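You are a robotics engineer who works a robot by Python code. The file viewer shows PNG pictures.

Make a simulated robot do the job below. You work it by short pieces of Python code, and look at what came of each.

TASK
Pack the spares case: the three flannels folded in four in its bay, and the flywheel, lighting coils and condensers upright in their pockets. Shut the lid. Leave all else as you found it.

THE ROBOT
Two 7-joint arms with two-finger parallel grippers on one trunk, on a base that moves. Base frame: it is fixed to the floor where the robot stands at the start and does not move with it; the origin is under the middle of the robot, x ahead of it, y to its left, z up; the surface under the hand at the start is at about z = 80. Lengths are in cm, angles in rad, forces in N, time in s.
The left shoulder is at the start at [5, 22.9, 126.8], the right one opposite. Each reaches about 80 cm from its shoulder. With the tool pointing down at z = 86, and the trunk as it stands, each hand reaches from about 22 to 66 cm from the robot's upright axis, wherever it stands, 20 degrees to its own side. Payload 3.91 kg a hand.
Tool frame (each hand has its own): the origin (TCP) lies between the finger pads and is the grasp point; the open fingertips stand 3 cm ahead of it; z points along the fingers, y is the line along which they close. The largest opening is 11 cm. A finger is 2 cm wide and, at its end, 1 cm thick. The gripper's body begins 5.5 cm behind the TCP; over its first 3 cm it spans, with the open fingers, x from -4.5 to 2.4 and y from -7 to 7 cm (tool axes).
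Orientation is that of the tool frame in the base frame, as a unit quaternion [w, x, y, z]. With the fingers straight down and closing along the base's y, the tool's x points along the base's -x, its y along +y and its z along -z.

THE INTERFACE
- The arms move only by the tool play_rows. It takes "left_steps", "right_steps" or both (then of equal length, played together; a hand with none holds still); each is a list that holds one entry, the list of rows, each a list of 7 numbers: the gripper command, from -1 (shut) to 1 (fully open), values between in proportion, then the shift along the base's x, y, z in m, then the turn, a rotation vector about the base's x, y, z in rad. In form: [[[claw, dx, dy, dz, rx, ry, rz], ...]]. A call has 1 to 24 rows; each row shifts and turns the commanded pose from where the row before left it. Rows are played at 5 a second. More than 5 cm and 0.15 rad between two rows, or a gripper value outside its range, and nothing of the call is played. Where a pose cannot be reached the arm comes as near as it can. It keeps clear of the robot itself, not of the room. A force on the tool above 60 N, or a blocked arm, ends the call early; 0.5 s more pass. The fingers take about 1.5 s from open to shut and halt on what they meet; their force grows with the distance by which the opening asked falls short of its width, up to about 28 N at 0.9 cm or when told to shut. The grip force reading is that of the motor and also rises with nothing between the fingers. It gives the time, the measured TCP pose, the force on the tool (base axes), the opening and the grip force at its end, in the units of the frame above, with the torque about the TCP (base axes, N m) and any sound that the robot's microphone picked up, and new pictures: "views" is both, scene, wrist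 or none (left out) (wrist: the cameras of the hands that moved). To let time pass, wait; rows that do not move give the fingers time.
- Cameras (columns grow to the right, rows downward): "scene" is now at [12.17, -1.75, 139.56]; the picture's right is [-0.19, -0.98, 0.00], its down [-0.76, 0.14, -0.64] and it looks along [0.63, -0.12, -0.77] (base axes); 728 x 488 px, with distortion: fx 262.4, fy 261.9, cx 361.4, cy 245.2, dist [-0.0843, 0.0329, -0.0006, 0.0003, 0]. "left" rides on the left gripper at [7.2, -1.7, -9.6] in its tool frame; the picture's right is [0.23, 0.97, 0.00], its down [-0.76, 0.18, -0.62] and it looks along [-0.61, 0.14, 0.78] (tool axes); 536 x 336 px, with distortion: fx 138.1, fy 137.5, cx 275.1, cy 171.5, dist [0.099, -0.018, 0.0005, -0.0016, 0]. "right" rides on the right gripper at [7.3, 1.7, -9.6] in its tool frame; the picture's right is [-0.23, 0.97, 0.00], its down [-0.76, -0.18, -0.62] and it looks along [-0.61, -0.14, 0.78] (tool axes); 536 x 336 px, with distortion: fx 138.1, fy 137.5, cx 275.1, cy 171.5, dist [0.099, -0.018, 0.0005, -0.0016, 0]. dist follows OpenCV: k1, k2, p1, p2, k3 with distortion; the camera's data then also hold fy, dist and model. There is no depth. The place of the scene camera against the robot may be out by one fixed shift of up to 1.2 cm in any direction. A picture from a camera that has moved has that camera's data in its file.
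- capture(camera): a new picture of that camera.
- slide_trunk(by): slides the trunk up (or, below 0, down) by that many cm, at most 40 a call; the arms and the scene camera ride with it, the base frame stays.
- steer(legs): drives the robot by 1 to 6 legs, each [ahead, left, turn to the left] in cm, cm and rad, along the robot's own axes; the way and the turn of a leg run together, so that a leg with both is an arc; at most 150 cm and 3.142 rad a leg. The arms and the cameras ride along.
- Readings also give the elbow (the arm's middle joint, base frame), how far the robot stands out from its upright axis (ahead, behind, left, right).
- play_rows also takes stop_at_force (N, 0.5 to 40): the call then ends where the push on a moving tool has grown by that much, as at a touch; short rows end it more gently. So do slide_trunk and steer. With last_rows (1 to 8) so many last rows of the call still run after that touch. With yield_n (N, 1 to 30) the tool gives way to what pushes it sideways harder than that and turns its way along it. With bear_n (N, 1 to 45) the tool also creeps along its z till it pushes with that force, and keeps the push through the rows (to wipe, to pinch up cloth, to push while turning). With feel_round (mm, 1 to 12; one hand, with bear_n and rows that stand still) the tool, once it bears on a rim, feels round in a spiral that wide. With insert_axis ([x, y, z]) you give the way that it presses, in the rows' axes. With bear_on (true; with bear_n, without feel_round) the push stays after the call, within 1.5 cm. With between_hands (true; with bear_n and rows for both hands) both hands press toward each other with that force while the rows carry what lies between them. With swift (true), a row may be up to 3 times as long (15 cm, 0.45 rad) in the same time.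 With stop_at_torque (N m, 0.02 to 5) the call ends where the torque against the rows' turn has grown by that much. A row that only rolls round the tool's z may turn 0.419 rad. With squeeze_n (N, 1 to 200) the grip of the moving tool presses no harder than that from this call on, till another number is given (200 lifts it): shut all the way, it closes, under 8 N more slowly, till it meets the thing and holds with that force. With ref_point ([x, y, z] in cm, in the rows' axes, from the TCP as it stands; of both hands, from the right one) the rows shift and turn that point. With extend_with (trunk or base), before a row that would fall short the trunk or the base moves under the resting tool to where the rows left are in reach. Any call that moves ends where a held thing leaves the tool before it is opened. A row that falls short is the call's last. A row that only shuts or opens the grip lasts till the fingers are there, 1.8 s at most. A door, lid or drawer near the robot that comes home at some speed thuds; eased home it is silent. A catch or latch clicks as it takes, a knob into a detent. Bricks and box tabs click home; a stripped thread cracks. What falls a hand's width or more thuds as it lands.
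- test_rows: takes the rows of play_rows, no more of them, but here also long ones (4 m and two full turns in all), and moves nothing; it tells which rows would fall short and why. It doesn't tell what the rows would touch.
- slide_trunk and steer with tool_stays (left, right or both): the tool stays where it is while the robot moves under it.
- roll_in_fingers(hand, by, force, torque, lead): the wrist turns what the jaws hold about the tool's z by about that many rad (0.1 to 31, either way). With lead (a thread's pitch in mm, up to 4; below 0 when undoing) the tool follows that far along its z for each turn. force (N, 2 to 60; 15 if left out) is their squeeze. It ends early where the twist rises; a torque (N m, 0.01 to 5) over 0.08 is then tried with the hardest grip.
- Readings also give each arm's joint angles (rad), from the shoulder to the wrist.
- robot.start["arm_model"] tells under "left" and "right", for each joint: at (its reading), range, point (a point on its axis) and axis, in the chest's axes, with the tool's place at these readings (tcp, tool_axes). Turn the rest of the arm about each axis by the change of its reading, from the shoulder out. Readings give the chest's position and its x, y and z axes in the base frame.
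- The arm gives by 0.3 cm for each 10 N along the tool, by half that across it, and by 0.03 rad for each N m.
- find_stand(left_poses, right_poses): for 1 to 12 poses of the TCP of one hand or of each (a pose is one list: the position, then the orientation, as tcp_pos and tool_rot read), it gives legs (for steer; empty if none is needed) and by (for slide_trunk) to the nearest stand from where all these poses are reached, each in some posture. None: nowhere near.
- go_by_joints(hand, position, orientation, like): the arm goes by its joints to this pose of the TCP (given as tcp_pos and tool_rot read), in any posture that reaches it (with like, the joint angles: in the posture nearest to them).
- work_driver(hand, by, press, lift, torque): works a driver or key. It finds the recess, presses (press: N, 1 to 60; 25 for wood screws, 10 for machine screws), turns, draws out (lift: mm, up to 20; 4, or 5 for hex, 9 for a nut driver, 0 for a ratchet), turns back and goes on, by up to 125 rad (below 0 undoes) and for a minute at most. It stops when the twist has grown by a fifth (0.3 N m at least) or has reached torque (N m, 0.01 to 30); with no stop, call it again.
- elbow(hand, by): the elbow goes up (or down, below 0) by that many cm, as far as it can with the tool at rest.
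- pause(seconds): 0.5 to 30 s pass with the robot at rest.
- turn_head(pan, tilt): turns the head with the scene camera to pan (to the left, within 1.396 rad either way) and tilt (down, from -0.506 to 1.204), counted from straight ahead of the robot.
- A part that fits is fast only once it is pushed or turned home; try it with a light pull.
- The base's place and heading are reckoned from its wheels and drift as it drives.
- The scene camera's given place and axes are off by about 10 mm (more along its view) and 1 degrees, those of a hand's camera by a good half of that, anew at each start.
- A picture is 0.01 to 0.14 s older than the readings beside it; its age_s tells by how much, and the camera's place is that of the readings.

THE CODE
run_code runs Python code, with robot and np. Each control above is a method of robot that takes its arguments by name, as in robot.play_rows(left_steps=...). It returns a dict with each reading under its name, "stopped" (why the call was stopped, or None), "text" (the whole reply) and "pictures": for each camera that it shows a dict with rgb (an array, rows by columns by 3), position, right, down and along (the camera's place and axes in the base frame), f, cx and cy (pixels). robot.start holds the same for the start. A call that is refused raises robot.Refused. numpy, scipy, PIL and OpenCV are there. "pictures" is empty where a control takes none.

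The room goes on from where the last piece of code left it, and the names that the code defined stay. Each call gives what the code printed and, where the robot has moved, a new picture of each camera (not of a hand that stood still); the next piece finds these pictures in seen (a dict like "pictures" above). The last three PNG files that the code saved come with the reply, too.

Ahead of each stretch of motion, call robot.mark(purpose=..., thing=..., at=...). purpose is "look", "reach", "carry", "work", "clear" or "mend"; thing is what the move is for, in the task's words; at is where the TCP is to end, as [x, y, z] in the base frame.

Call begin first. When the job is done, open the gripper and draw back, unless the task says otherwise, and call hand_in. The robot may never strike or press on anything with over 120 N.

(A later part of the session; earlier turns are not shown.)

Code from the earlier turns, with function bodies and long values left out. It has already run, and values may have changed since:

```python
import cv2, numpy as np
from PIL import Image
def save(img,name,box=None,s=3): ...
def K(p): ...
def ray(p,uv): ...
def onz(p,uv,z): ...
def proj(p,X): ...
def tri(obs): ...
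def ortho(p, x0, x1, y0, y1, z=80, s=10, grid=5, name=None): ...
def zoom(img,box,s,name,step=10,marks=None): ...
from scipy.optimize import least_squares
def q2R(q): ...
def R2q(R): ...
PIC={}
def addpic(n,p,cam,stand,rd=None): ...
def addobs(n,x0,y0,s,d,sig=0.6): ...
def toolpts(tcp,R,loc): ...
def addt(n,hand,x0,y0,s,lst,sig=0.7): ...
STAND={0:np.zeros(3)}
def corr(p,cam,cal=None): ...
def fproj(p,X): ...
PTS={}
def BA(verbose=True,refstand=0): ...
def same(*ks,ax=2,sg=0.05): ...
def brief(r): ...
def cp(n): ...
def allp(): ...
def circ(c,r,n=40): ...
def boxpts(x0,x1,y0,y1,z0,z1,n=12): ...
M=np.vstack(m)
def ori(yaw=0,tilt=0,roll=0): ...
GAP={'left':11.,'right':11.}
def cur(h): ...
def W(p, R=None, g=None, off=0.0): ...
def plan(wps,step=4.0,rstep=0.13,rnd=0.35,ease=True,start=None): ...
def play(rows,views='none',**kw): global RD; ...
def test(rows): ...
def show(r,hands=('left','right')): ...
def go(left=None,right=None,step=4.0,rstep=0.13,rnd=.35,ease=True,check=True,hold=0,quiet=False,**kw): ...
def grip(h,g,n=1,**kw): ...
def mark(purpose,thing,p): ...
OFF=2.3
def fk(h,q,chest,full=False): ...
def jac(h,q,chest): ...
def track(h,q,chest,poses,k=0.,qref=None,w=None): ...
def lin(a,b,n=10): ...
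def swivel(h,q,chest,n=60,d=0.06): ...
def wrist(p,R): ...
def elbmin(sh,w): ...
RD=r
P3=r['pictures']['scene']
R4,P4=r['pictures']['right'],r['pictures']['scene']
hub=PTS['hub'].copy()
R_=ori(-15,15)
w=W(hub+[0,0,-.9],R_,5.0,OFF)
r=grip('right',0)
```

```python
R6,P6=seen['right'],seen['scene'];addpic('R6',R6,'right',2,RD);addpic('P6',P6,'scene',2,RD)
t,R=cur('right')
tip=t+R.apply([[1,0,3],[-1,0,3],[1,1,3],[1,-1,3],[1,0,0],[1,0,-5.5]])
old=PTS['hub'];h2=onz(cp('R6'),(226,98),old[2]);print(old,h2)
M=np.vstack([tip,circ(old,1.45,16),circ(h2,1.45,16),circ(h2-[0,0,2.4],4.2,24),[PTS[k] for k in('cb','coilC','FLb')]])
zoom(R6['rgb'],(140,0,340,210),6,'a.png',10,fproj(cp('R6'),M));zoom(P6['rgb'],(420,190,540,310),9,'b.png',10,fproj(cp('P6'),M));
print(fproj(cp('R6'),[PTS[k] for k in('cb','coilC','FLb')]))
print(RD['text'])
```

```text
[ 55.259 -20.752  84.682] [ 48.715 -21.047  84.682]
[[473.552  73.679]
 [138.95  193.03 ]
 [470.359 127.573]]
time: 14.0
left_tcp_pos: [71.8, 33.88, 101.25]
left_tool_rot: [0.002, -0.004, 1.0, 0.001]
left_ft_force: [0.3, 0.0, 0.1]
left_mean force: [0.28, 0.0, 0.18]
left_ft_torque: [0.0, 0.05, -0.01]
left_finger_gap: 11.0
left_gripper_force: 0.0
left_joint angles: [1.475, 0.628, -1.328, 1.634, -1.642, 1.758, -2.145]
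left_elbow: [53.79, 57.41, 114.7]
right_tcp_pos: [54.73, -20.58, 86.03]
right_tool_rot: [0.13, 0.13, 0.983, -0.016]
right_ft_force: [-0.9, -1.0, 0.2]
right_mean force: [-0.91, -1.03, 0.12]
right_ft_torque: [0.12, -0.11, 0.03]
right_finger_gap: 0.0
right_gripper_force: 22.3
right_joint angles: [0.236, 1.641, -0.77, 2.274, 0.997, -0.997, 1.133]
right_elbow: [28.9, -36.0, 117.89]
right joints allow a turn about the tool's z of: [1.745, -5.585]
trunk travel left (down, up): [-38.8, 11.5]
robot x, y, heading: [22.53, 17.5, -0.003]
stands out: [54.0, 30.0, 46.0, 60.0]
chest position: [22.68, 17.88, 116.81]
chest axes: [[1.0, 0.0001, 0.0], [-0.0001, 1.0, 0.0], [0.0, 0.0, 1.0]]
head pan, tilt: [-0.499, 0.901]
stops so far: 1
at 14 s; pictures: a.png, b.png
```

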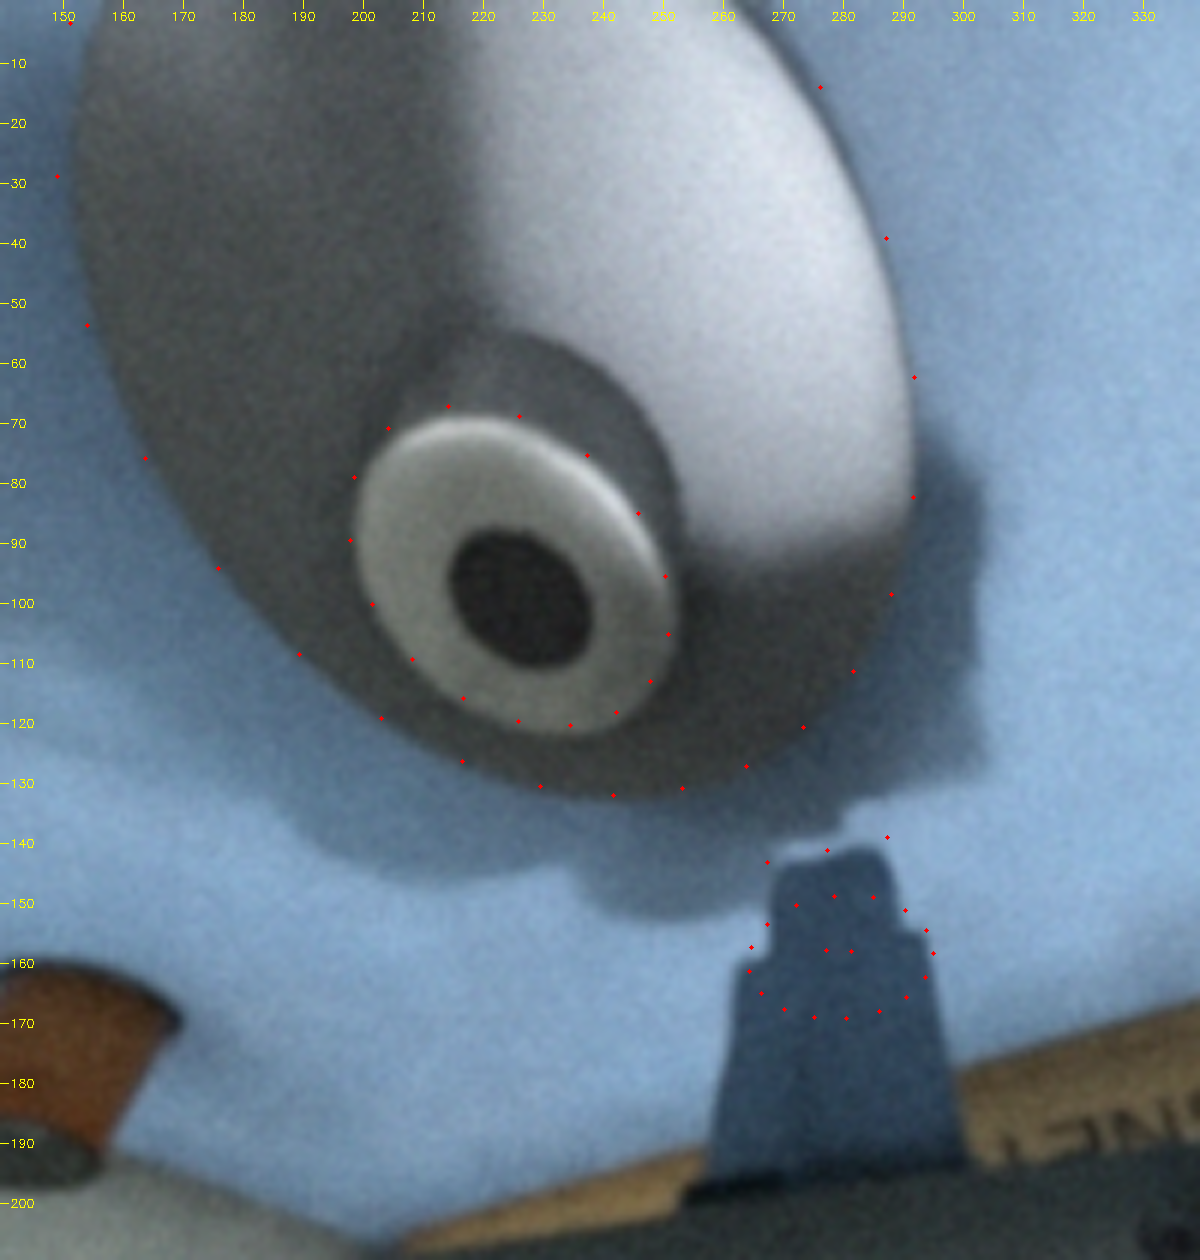

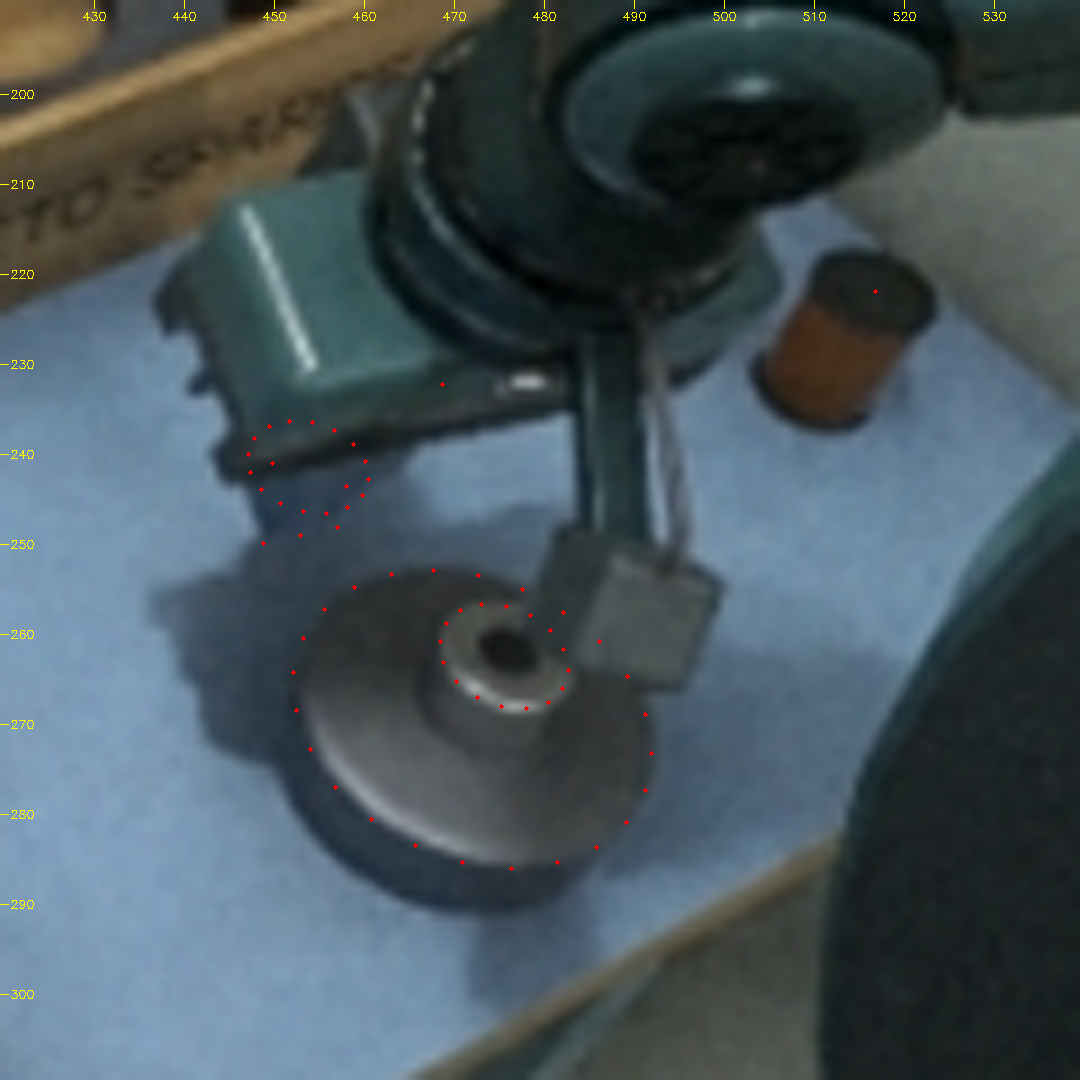

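```python
hub=np.array([48.72,-21.03,84.68]);R_=ori(-75,0)
t,R=cur('right')
w=W(hub+[0,0,5.5],R_,6.0);mark('mend','flywheel',w[0])
r=go(right=[W(t+[-1,0,4],ori(-30,10),2.5),w],step=3,rstep=.135,views='both')
def snap(r,h='right',stand=2):
    n=len(PIC);out=[]
    for c in(h,'scene'):
        nm=c[0].upper()+str(n) if c!='scene' else 'P'+str(n);addpic(nm,r['pictures'][c],c,stand,r);out.append(nm)
    print(out);return out
a,b=snap(r)
t,R=cur('right')
M=np.vstack([circ(hub,1.45,16),circ(hub-[0,0,2.4],4.2,24),t+R.apply([[sx,sy*3,3] for sx in(-1,1) for sy in(-1,1)])])
zoom(PIC[a]['p']['rgb'],(190,50,370,210),7,'a.png',10,fproj(cp(a),M));
```

```text
t 16.5 stopped None
  right [48.69, -21.06, 90.14] [-0.002, 0.607, 0.794, -0.002] F [0.1, -0.6, 0.4] gap 5.87 g 0.1 elb [26.67, -35.31, 123.8] q [ 0.34  1.84 -0.8   2.34  1.45 -1.07  1.95]
   right joints allow a turn about the tool's z of: [1.047, -4.887] | stands out: [54.0, 30.0, 46.0, 60.0] | chest position: [22.67, 17.88, 116.81] | stops so far: 1
['R12', 'P12']
at 16 s; pictures: scene, right, a.png
```

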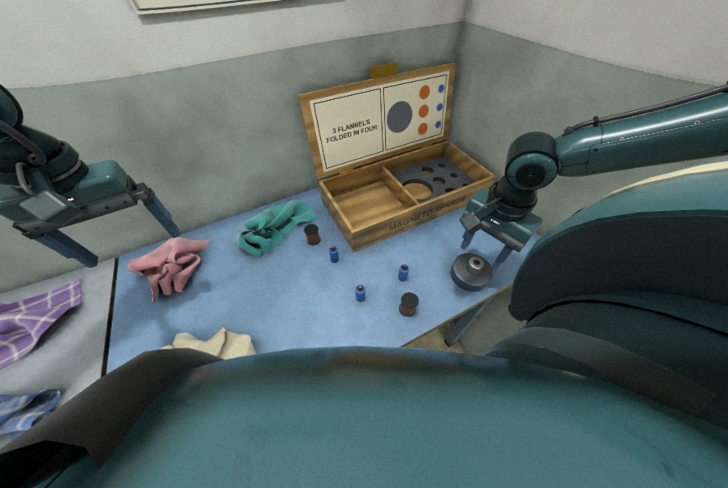

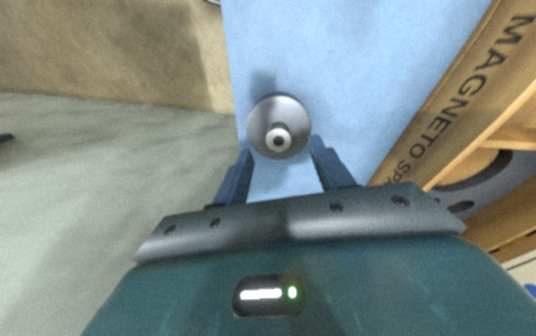

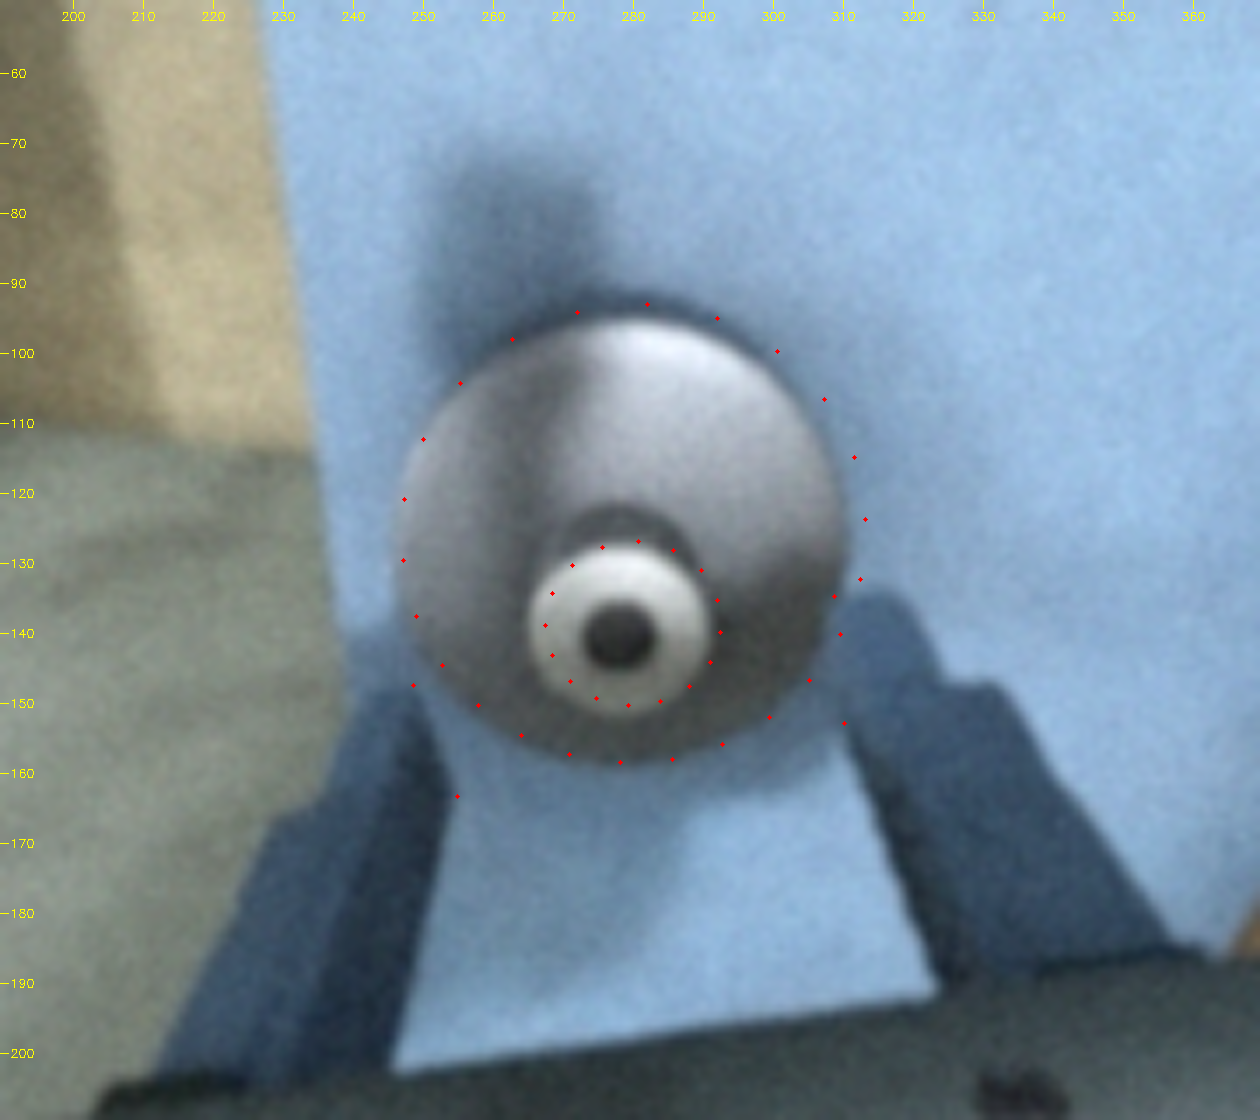

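```python
hub=onz(cp(a),(190+620/7-.5,50+636/7-.5),84.68);print(hub)
w=W([hub[0],hub[1],85.75],R_,4.6);mark('reach','flywheel',w[0])
r=go(right=[w],step=2.0,views='both');a,b=snap(r)
t,R=cur('right')
M=np.vstack([circ(hub,1.45,16),circ(hub-[0,0,2.4],4.2,24),t+R.apply([[sx,sy*2.3,3] for sx in(-1,1) for sy in(-1,1)])])
zoom(PIC[a]['p']['rgb'],(190,50,370,210),7,'a.png',10,fproj(cp(a),M));zoom(PIC[b]['p']['rgb'],(420,190,540,310),9,'b.png',10,fproj(cp(b),M));
```

```text
[ 48.518 -21.176  84.68 ]
t 17.9 stopped None
  right [48.52, -21.18, 85.81] [0.002, 0.608, 0.794, 0.0] F [-0.2, -0.1, 1.5] gap 4.52 g 0.1 elb [27.9, -35.79, 121.11] q [ 0.27  1.75 -0.86  2.29  1.29 -1.02  2.  ]
   right joints allow a turn about the tool's z of: [0.873, -5.061] | stands out: [54.0, 30.0, 46.0, 60.0] | chest position: [22.68, 17.89, 116.81] | stops so far: 1
['R14', 'P14']
at 18 s; pictures: scene, right, a.png, b.png
```

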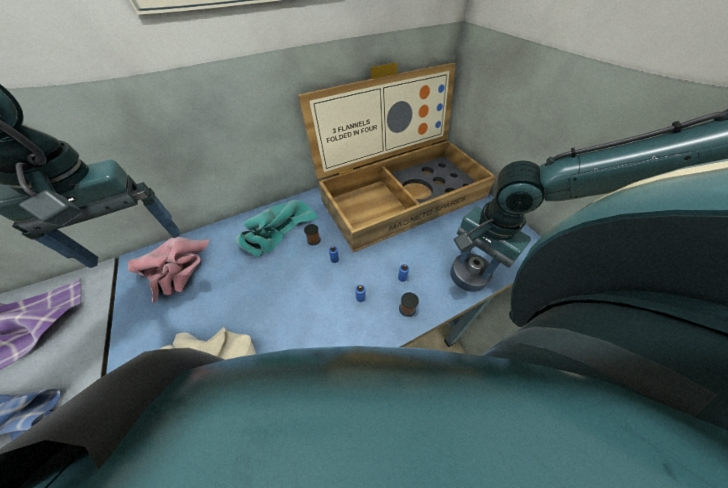

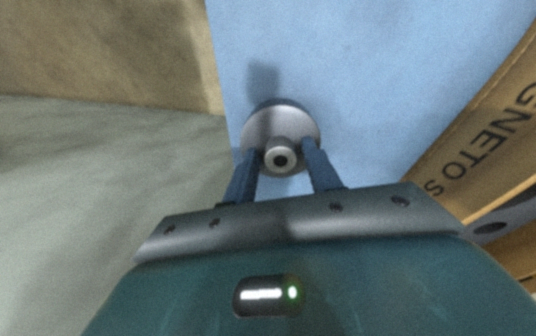

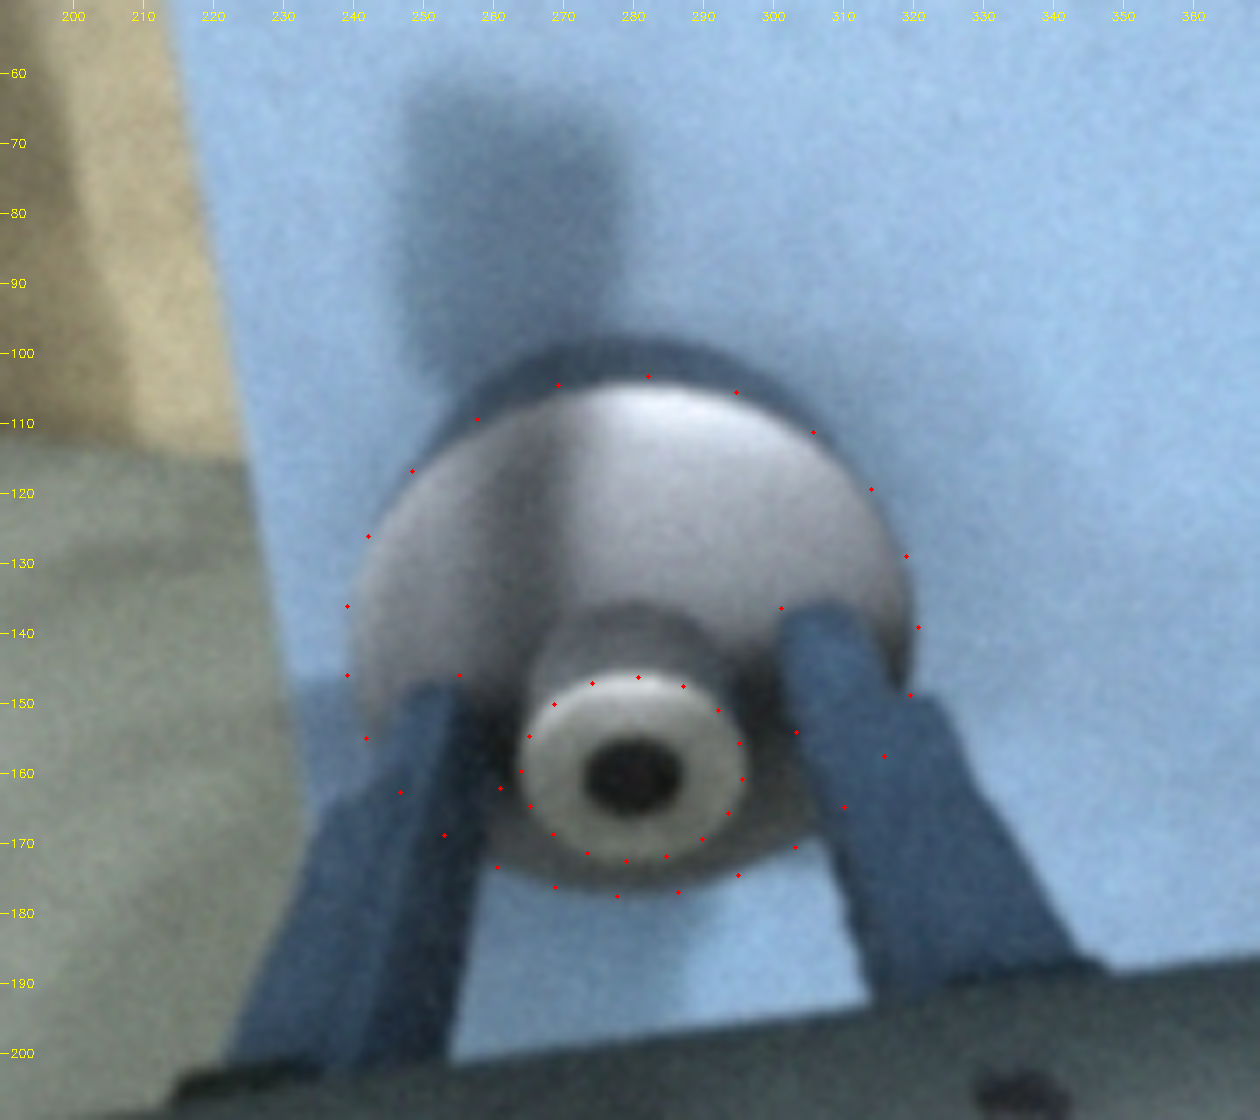

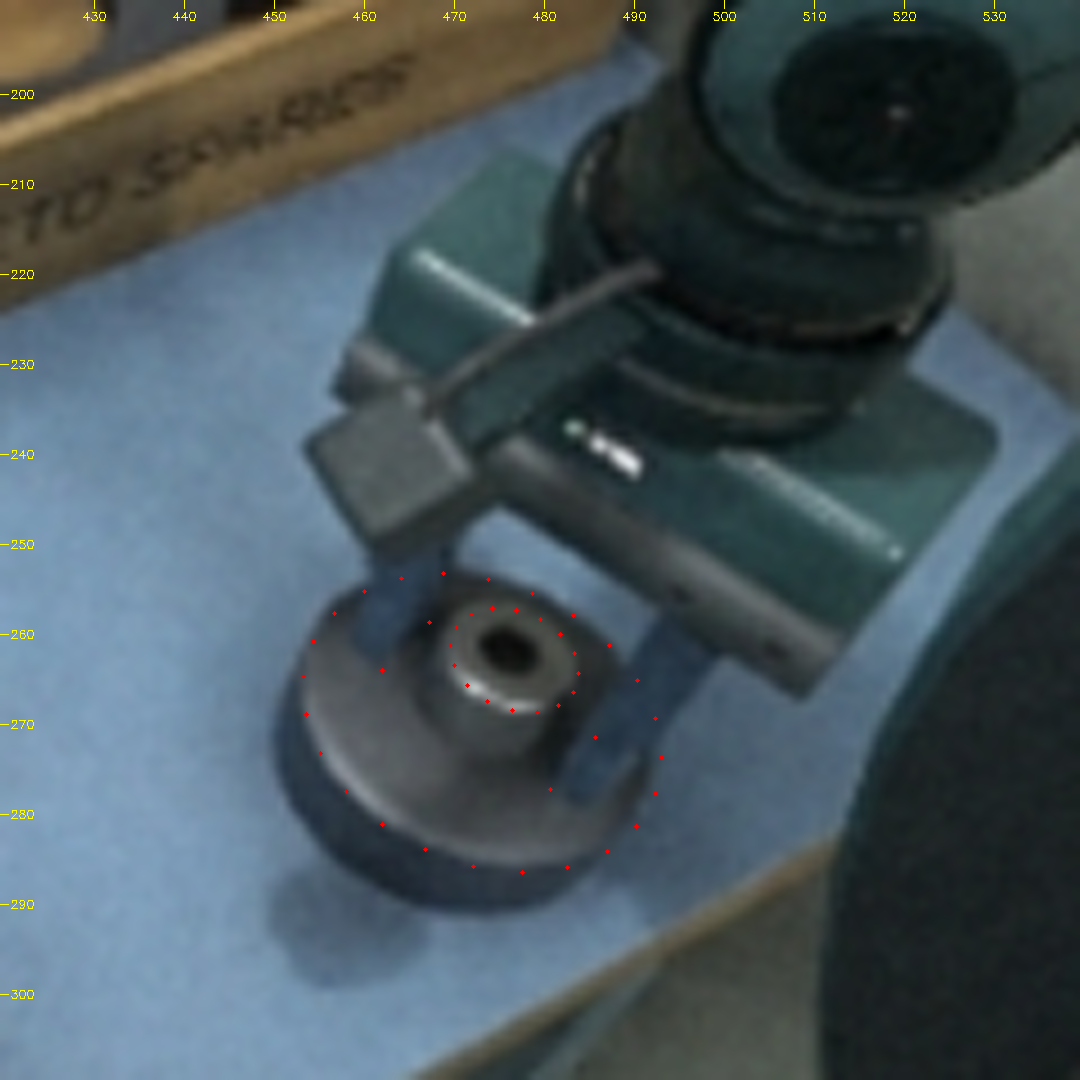

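```python
r=grip('right',0,squeeze_n=24)
assert 2.2<r['right_finger_gap']<3.4
pf=PTS['pf'];zc=85.8+8.6;R_=ori(-35,0)
w2=W([pf[0],pf[1],zc],R_);mark('carry','flywheel',[pf[0],pf[1],86.6])
r=go(right=[W([hub[0]+3,hub[1]-.5,zc+.6],ori(-70,0)),w2],step=3.2,views='both');a,b=snap(r)
t,R=cur('right');G=t+[0,0,-1.12]
M=np.vstack([circ(pf,4.4,24),circ(G,1.45,12),circ(G+[0,0,-2.4],4.15,24),circ(G+[0,0,-4.9],4.15,24),[PTS[k] for k in('pc1','pc2','pc3','pk1','pk2','pk3')]])
zoom(PIC[a]['p']['rgb'],(170,50,370,220),7,'a.png',10,fproj(cp(a),M));zoom(PIC[b]['p']['rgb'],(370,110,500,230),9,'b.png',10,fproj(cp(b),M));
```

```text
t 18.9 stopped None
  right [48.54, -21.16, 85.81] [0.002, 0.608, 0.794, 0.0] F [-0.2, -0.1, 3.5] gap 2.95 g 21.9 elb [27.91, -35.82, 121.0] q [ 0.27  1.75 -0.86  2.29  1.29 -1.02  2.  ]
   right joints allow a turn about the tool's z of: [0.873, -5.061] | stands out: [54.0, 30.0, 46.0, 60.0] | chest position: [22.67, 17.9, 116.81] | stops so far: 1
t 21.8 stopped None
  right [75.71, -26.03, 94.29] [-0.002, 0.302, 0.953, 0.0] F [0.2, -0.4, -5.6] gap 2.95 g 22.2 elb [46.4, -27.8, 107.0] q [ 1.01  0.87 -0.7   1.2   1.08 -1.82  0.74]
   right joints allow a turn about the tool's z of: [2.443, -3.665] | stands out: [58.0, 30.0, 46.0, 53.0] | chest position: [22.72, 17.84, 116.8] | stops so far: 1
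['R16', 'P16']
at 22 s; pictures: scene, right, a.png, b.png
```

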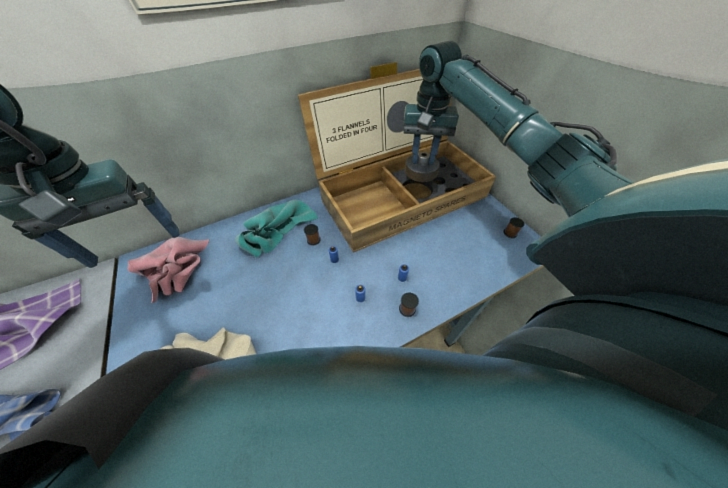

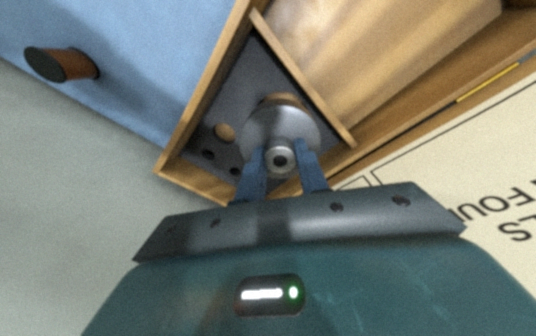

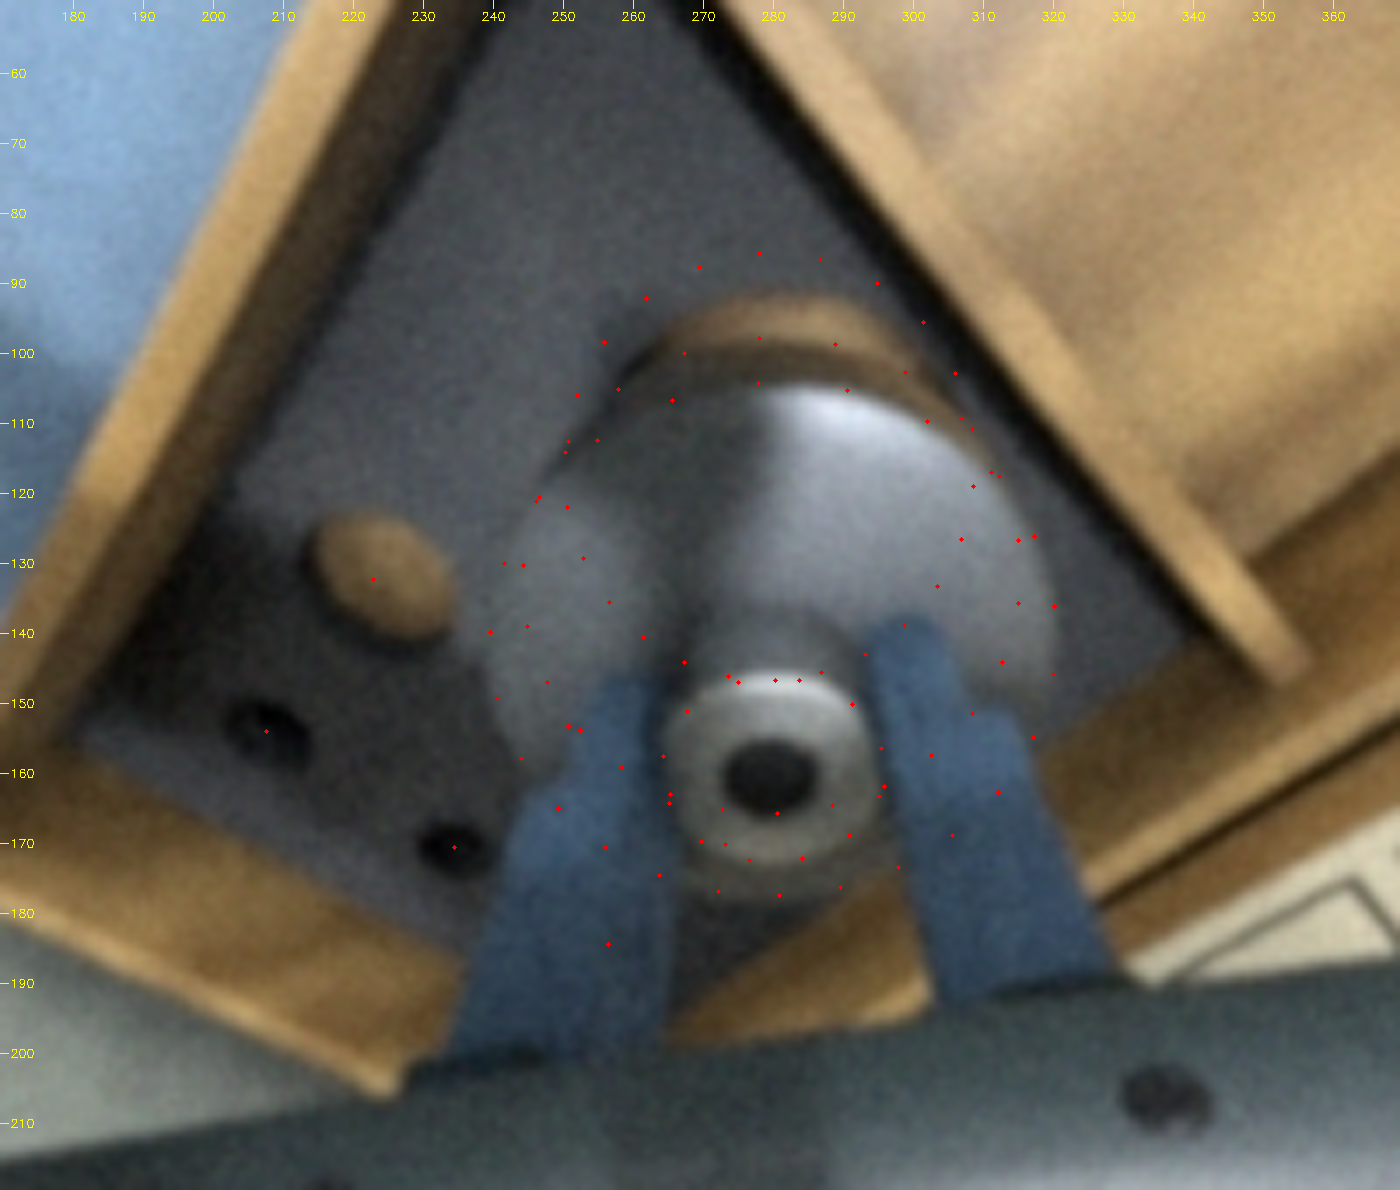

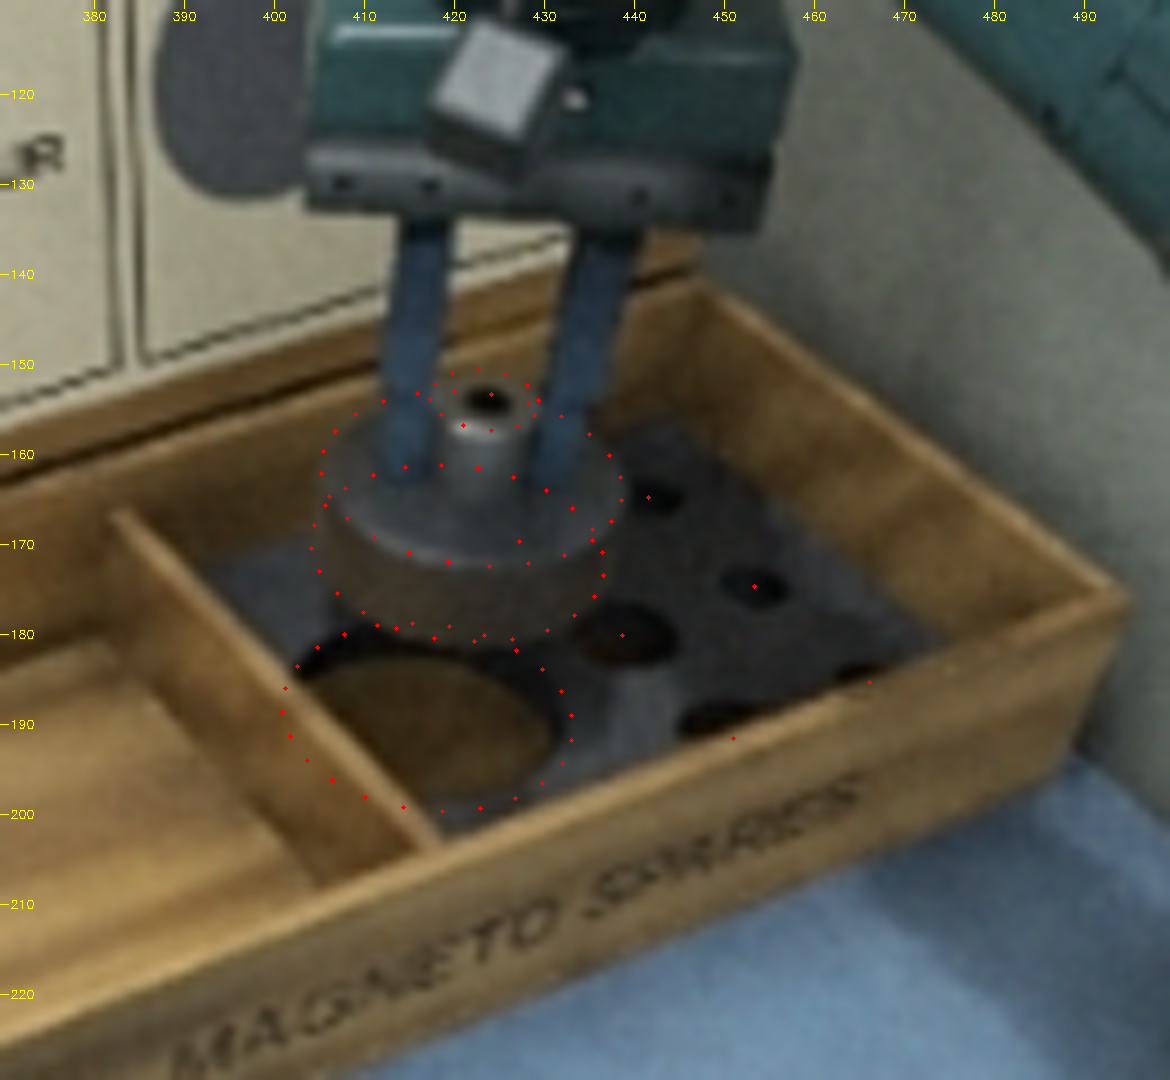

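```python
def px(x0,y0,s,l): return [(x0+u/s-.5,y0+v/s-.5) for u,v in l]
def fitc(P,r=None):
    P=np.array(P)[:,:2]
    f=least_squares(lambda x:np.linalg.norm(P-x[:2],axis=1)-(r or x[2]),[*P.mean(0),4.]);return f.x,f.fun
A=onz(cp('R2'),px(90,100,7,[(1140,567),(1060,548),(1230,538),(1272,470),(1012,497),(1120,342),(1210,365),(1260,410)]),82.23)
B=onz(cp('R16'),px(170,50,7,[(770,292),(690,316),(860,305),(925,365),(625,365)]),82.23)
C=onz(cp('P16'),px(370,110,9,[(400,626),(330,640),(298,668),(565,710),(545,765),(480,795),(530,665)]),82.23)
for X in(A,B,C): print(np.round(np.linalg.norm(X[:,:2]-pf[:2],axis=1),2),fitc(X),fitc(X,4.35)[0])
ims=[ortho(cp(n),68,84,-34,-18,82.23,32,2) for n in('R2','R16','P4','P14','P2','P16')]
for im in ims: cv2.circle(im,(int((-18-pf[1])*32),int((84-pf[0])*32)),int(4.4*32),(255,0,0),1)
Image.fromarray(np.vstack([np.hstack(ims[:3]),np.hstack(ims[3:])])).save('a.png')
```

```text
[4.34 4.29 4.27 4.32 3.84 3.82 4.11 4.34] (array([ 76.008, -25.865,   4.095]), array([ 0.037,  0.161, -0.148, -0.029, -0.111, -0.069,  0.042,  0.116])) [ 75.895 -25.98    4.   ]
[3.79 3.74 3.96 3.99 3.86] (array([ 76.088, -26.231,   4.171]), array([-0.016, -0.047,  0.066, -0.033,  0.03 ])) [ 76.226 -26.383   4.   ]
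[4.25 4.39 4.31 4.26 4.03 3.87 4.2 ] (array([ 75.936, -26.134,   4.155]), array([-0.113,  0.063,  0.044,  0.123,  0.012, -0.08 , -0.049])) [ 75.891 -25.966   4.   ]
at 22 s; pictures: a.png
```

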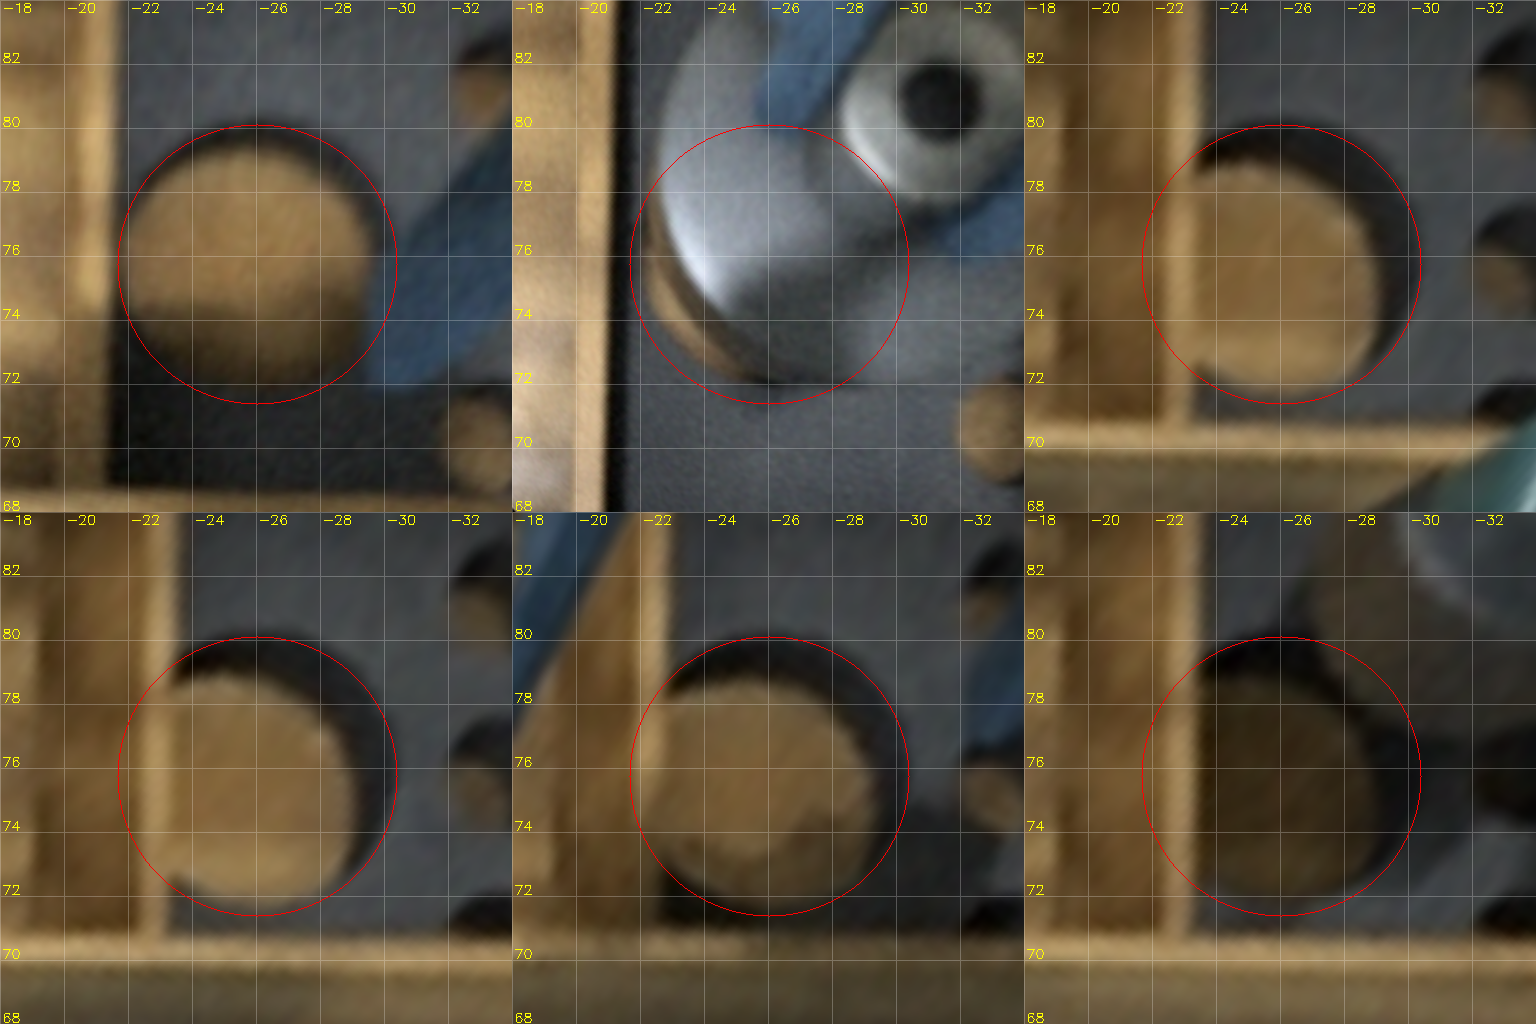

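```python
pf=np.array([75.9,-26.1,82.23])
go(right=[W([pf[0],pf[1],89.1],R_)],step=2.5)
r=go(right=[W([pf[0],pf[1],86.1],R_)],step=.5,ease=False,rnd=0,stop_at_force=5,views='both');a,b=snap(r)
zoom(PIC[a]['p']['rgb'],(170,50,370,220),5,'a.png',10);
```

```text
t 23.8 stopped None
  right [76.01, -26.15, 89.22] [-0.001, 0.302, 0.953, 0.0] F [0.1, -0.4, -5.5] gap 2.95 g 21.7 elb [46.1, -27.21, 105.21] q [ 0.94  0.84 -0.71  1.15  1.05 -1.71  0.71]
   right joints allow a turn about the tool's z of: [3.142, -3.665] | stands out: [58.0, 30.0, 46.0, 52.0] | chest position: [22.72, 17.84, 116.8] | stops so far: 1
t 25.1 stopped stopped in row 4 (right hand): the force on the tool changed by as much as was asked; the commanded pose now lies on the row's line, as far along as the tool got
  right [75.94, -26.14, 88.26] [-0.002, 0.303, 0.953, 0.001] F [0.3, -0.1, -4.3] gap 2.95 g 21.7 elb [45.99, -27.12, 104.8] q [ 0.92  0.83 -0.71  1.14  1.04 -1.69  0.7 ]
   right joints allow a turn about the tool's z of: [3.142, -3.665] | stands out: [58.0, 30.0, 46.0, 52.0] | chest position: [22.7, 17.86, 116.79] | stops so far: 1 | stopped in row 4 (right hand): the force on the tool changed by as much as was asked; the commanded pose now lies on the row's line, as far along as the tool got
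['R18', 'P18']
at 25 s; pictures: scene, right, a.png
```

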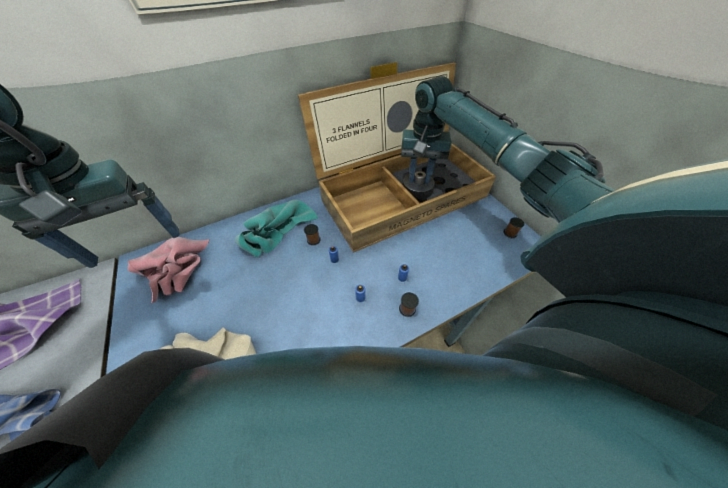

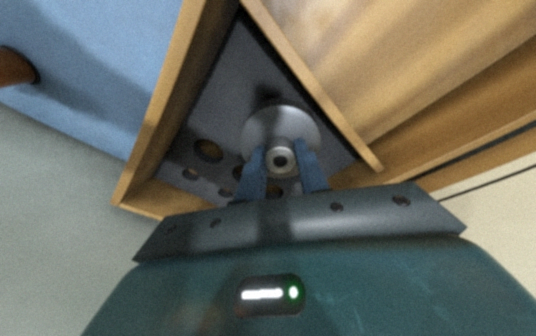

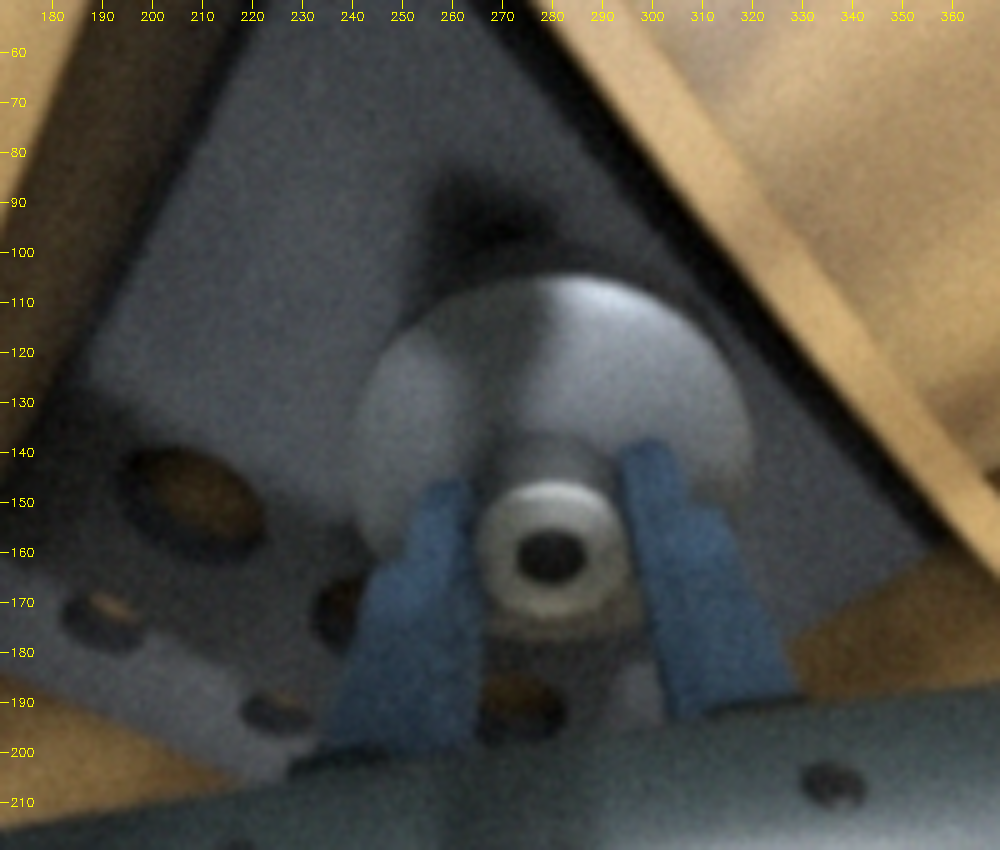

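```python
print(RD['right_ft_torque'],RD['right_ft_force'])
def gam(im,g=.55): return (255*(im/255.)**g).astype('u1')
def avgcap(cam,n=6):
    ps=[robot.capture(camera=cam) for i in range(n)]
    p=dict(ps[0]['pictures'][cam]);p['rgb']=np.mean([x['pictures'][cam]['rgb'] for x in ps],0).astype('u1');return p
Rr=avgcap('right');Pp=avgcap('scene')
t,R=cur('right');G=t+[0,0,-1.12]
M=np.vstack([circ(G+[0,0,-4.9],4.15,24),[PTS[k] for k in('pc1','pc2','pc3','pk1','pk2','pk3')]])
zoom(gam(Rr['rgb']),(170,70,350,210),8,'a.png',10,fproj(corr(Rr,'right'),M));zoom(gam(Pp['rgb']),(385,155,475,215),14,'b.png',10,fproj(corr(Pp,'scene'),M));
```

```text
[0.05, 0.09, -0.01] [0.3, -0.1, -4.3]
at 25 s; pictures: a.png, b.png
```

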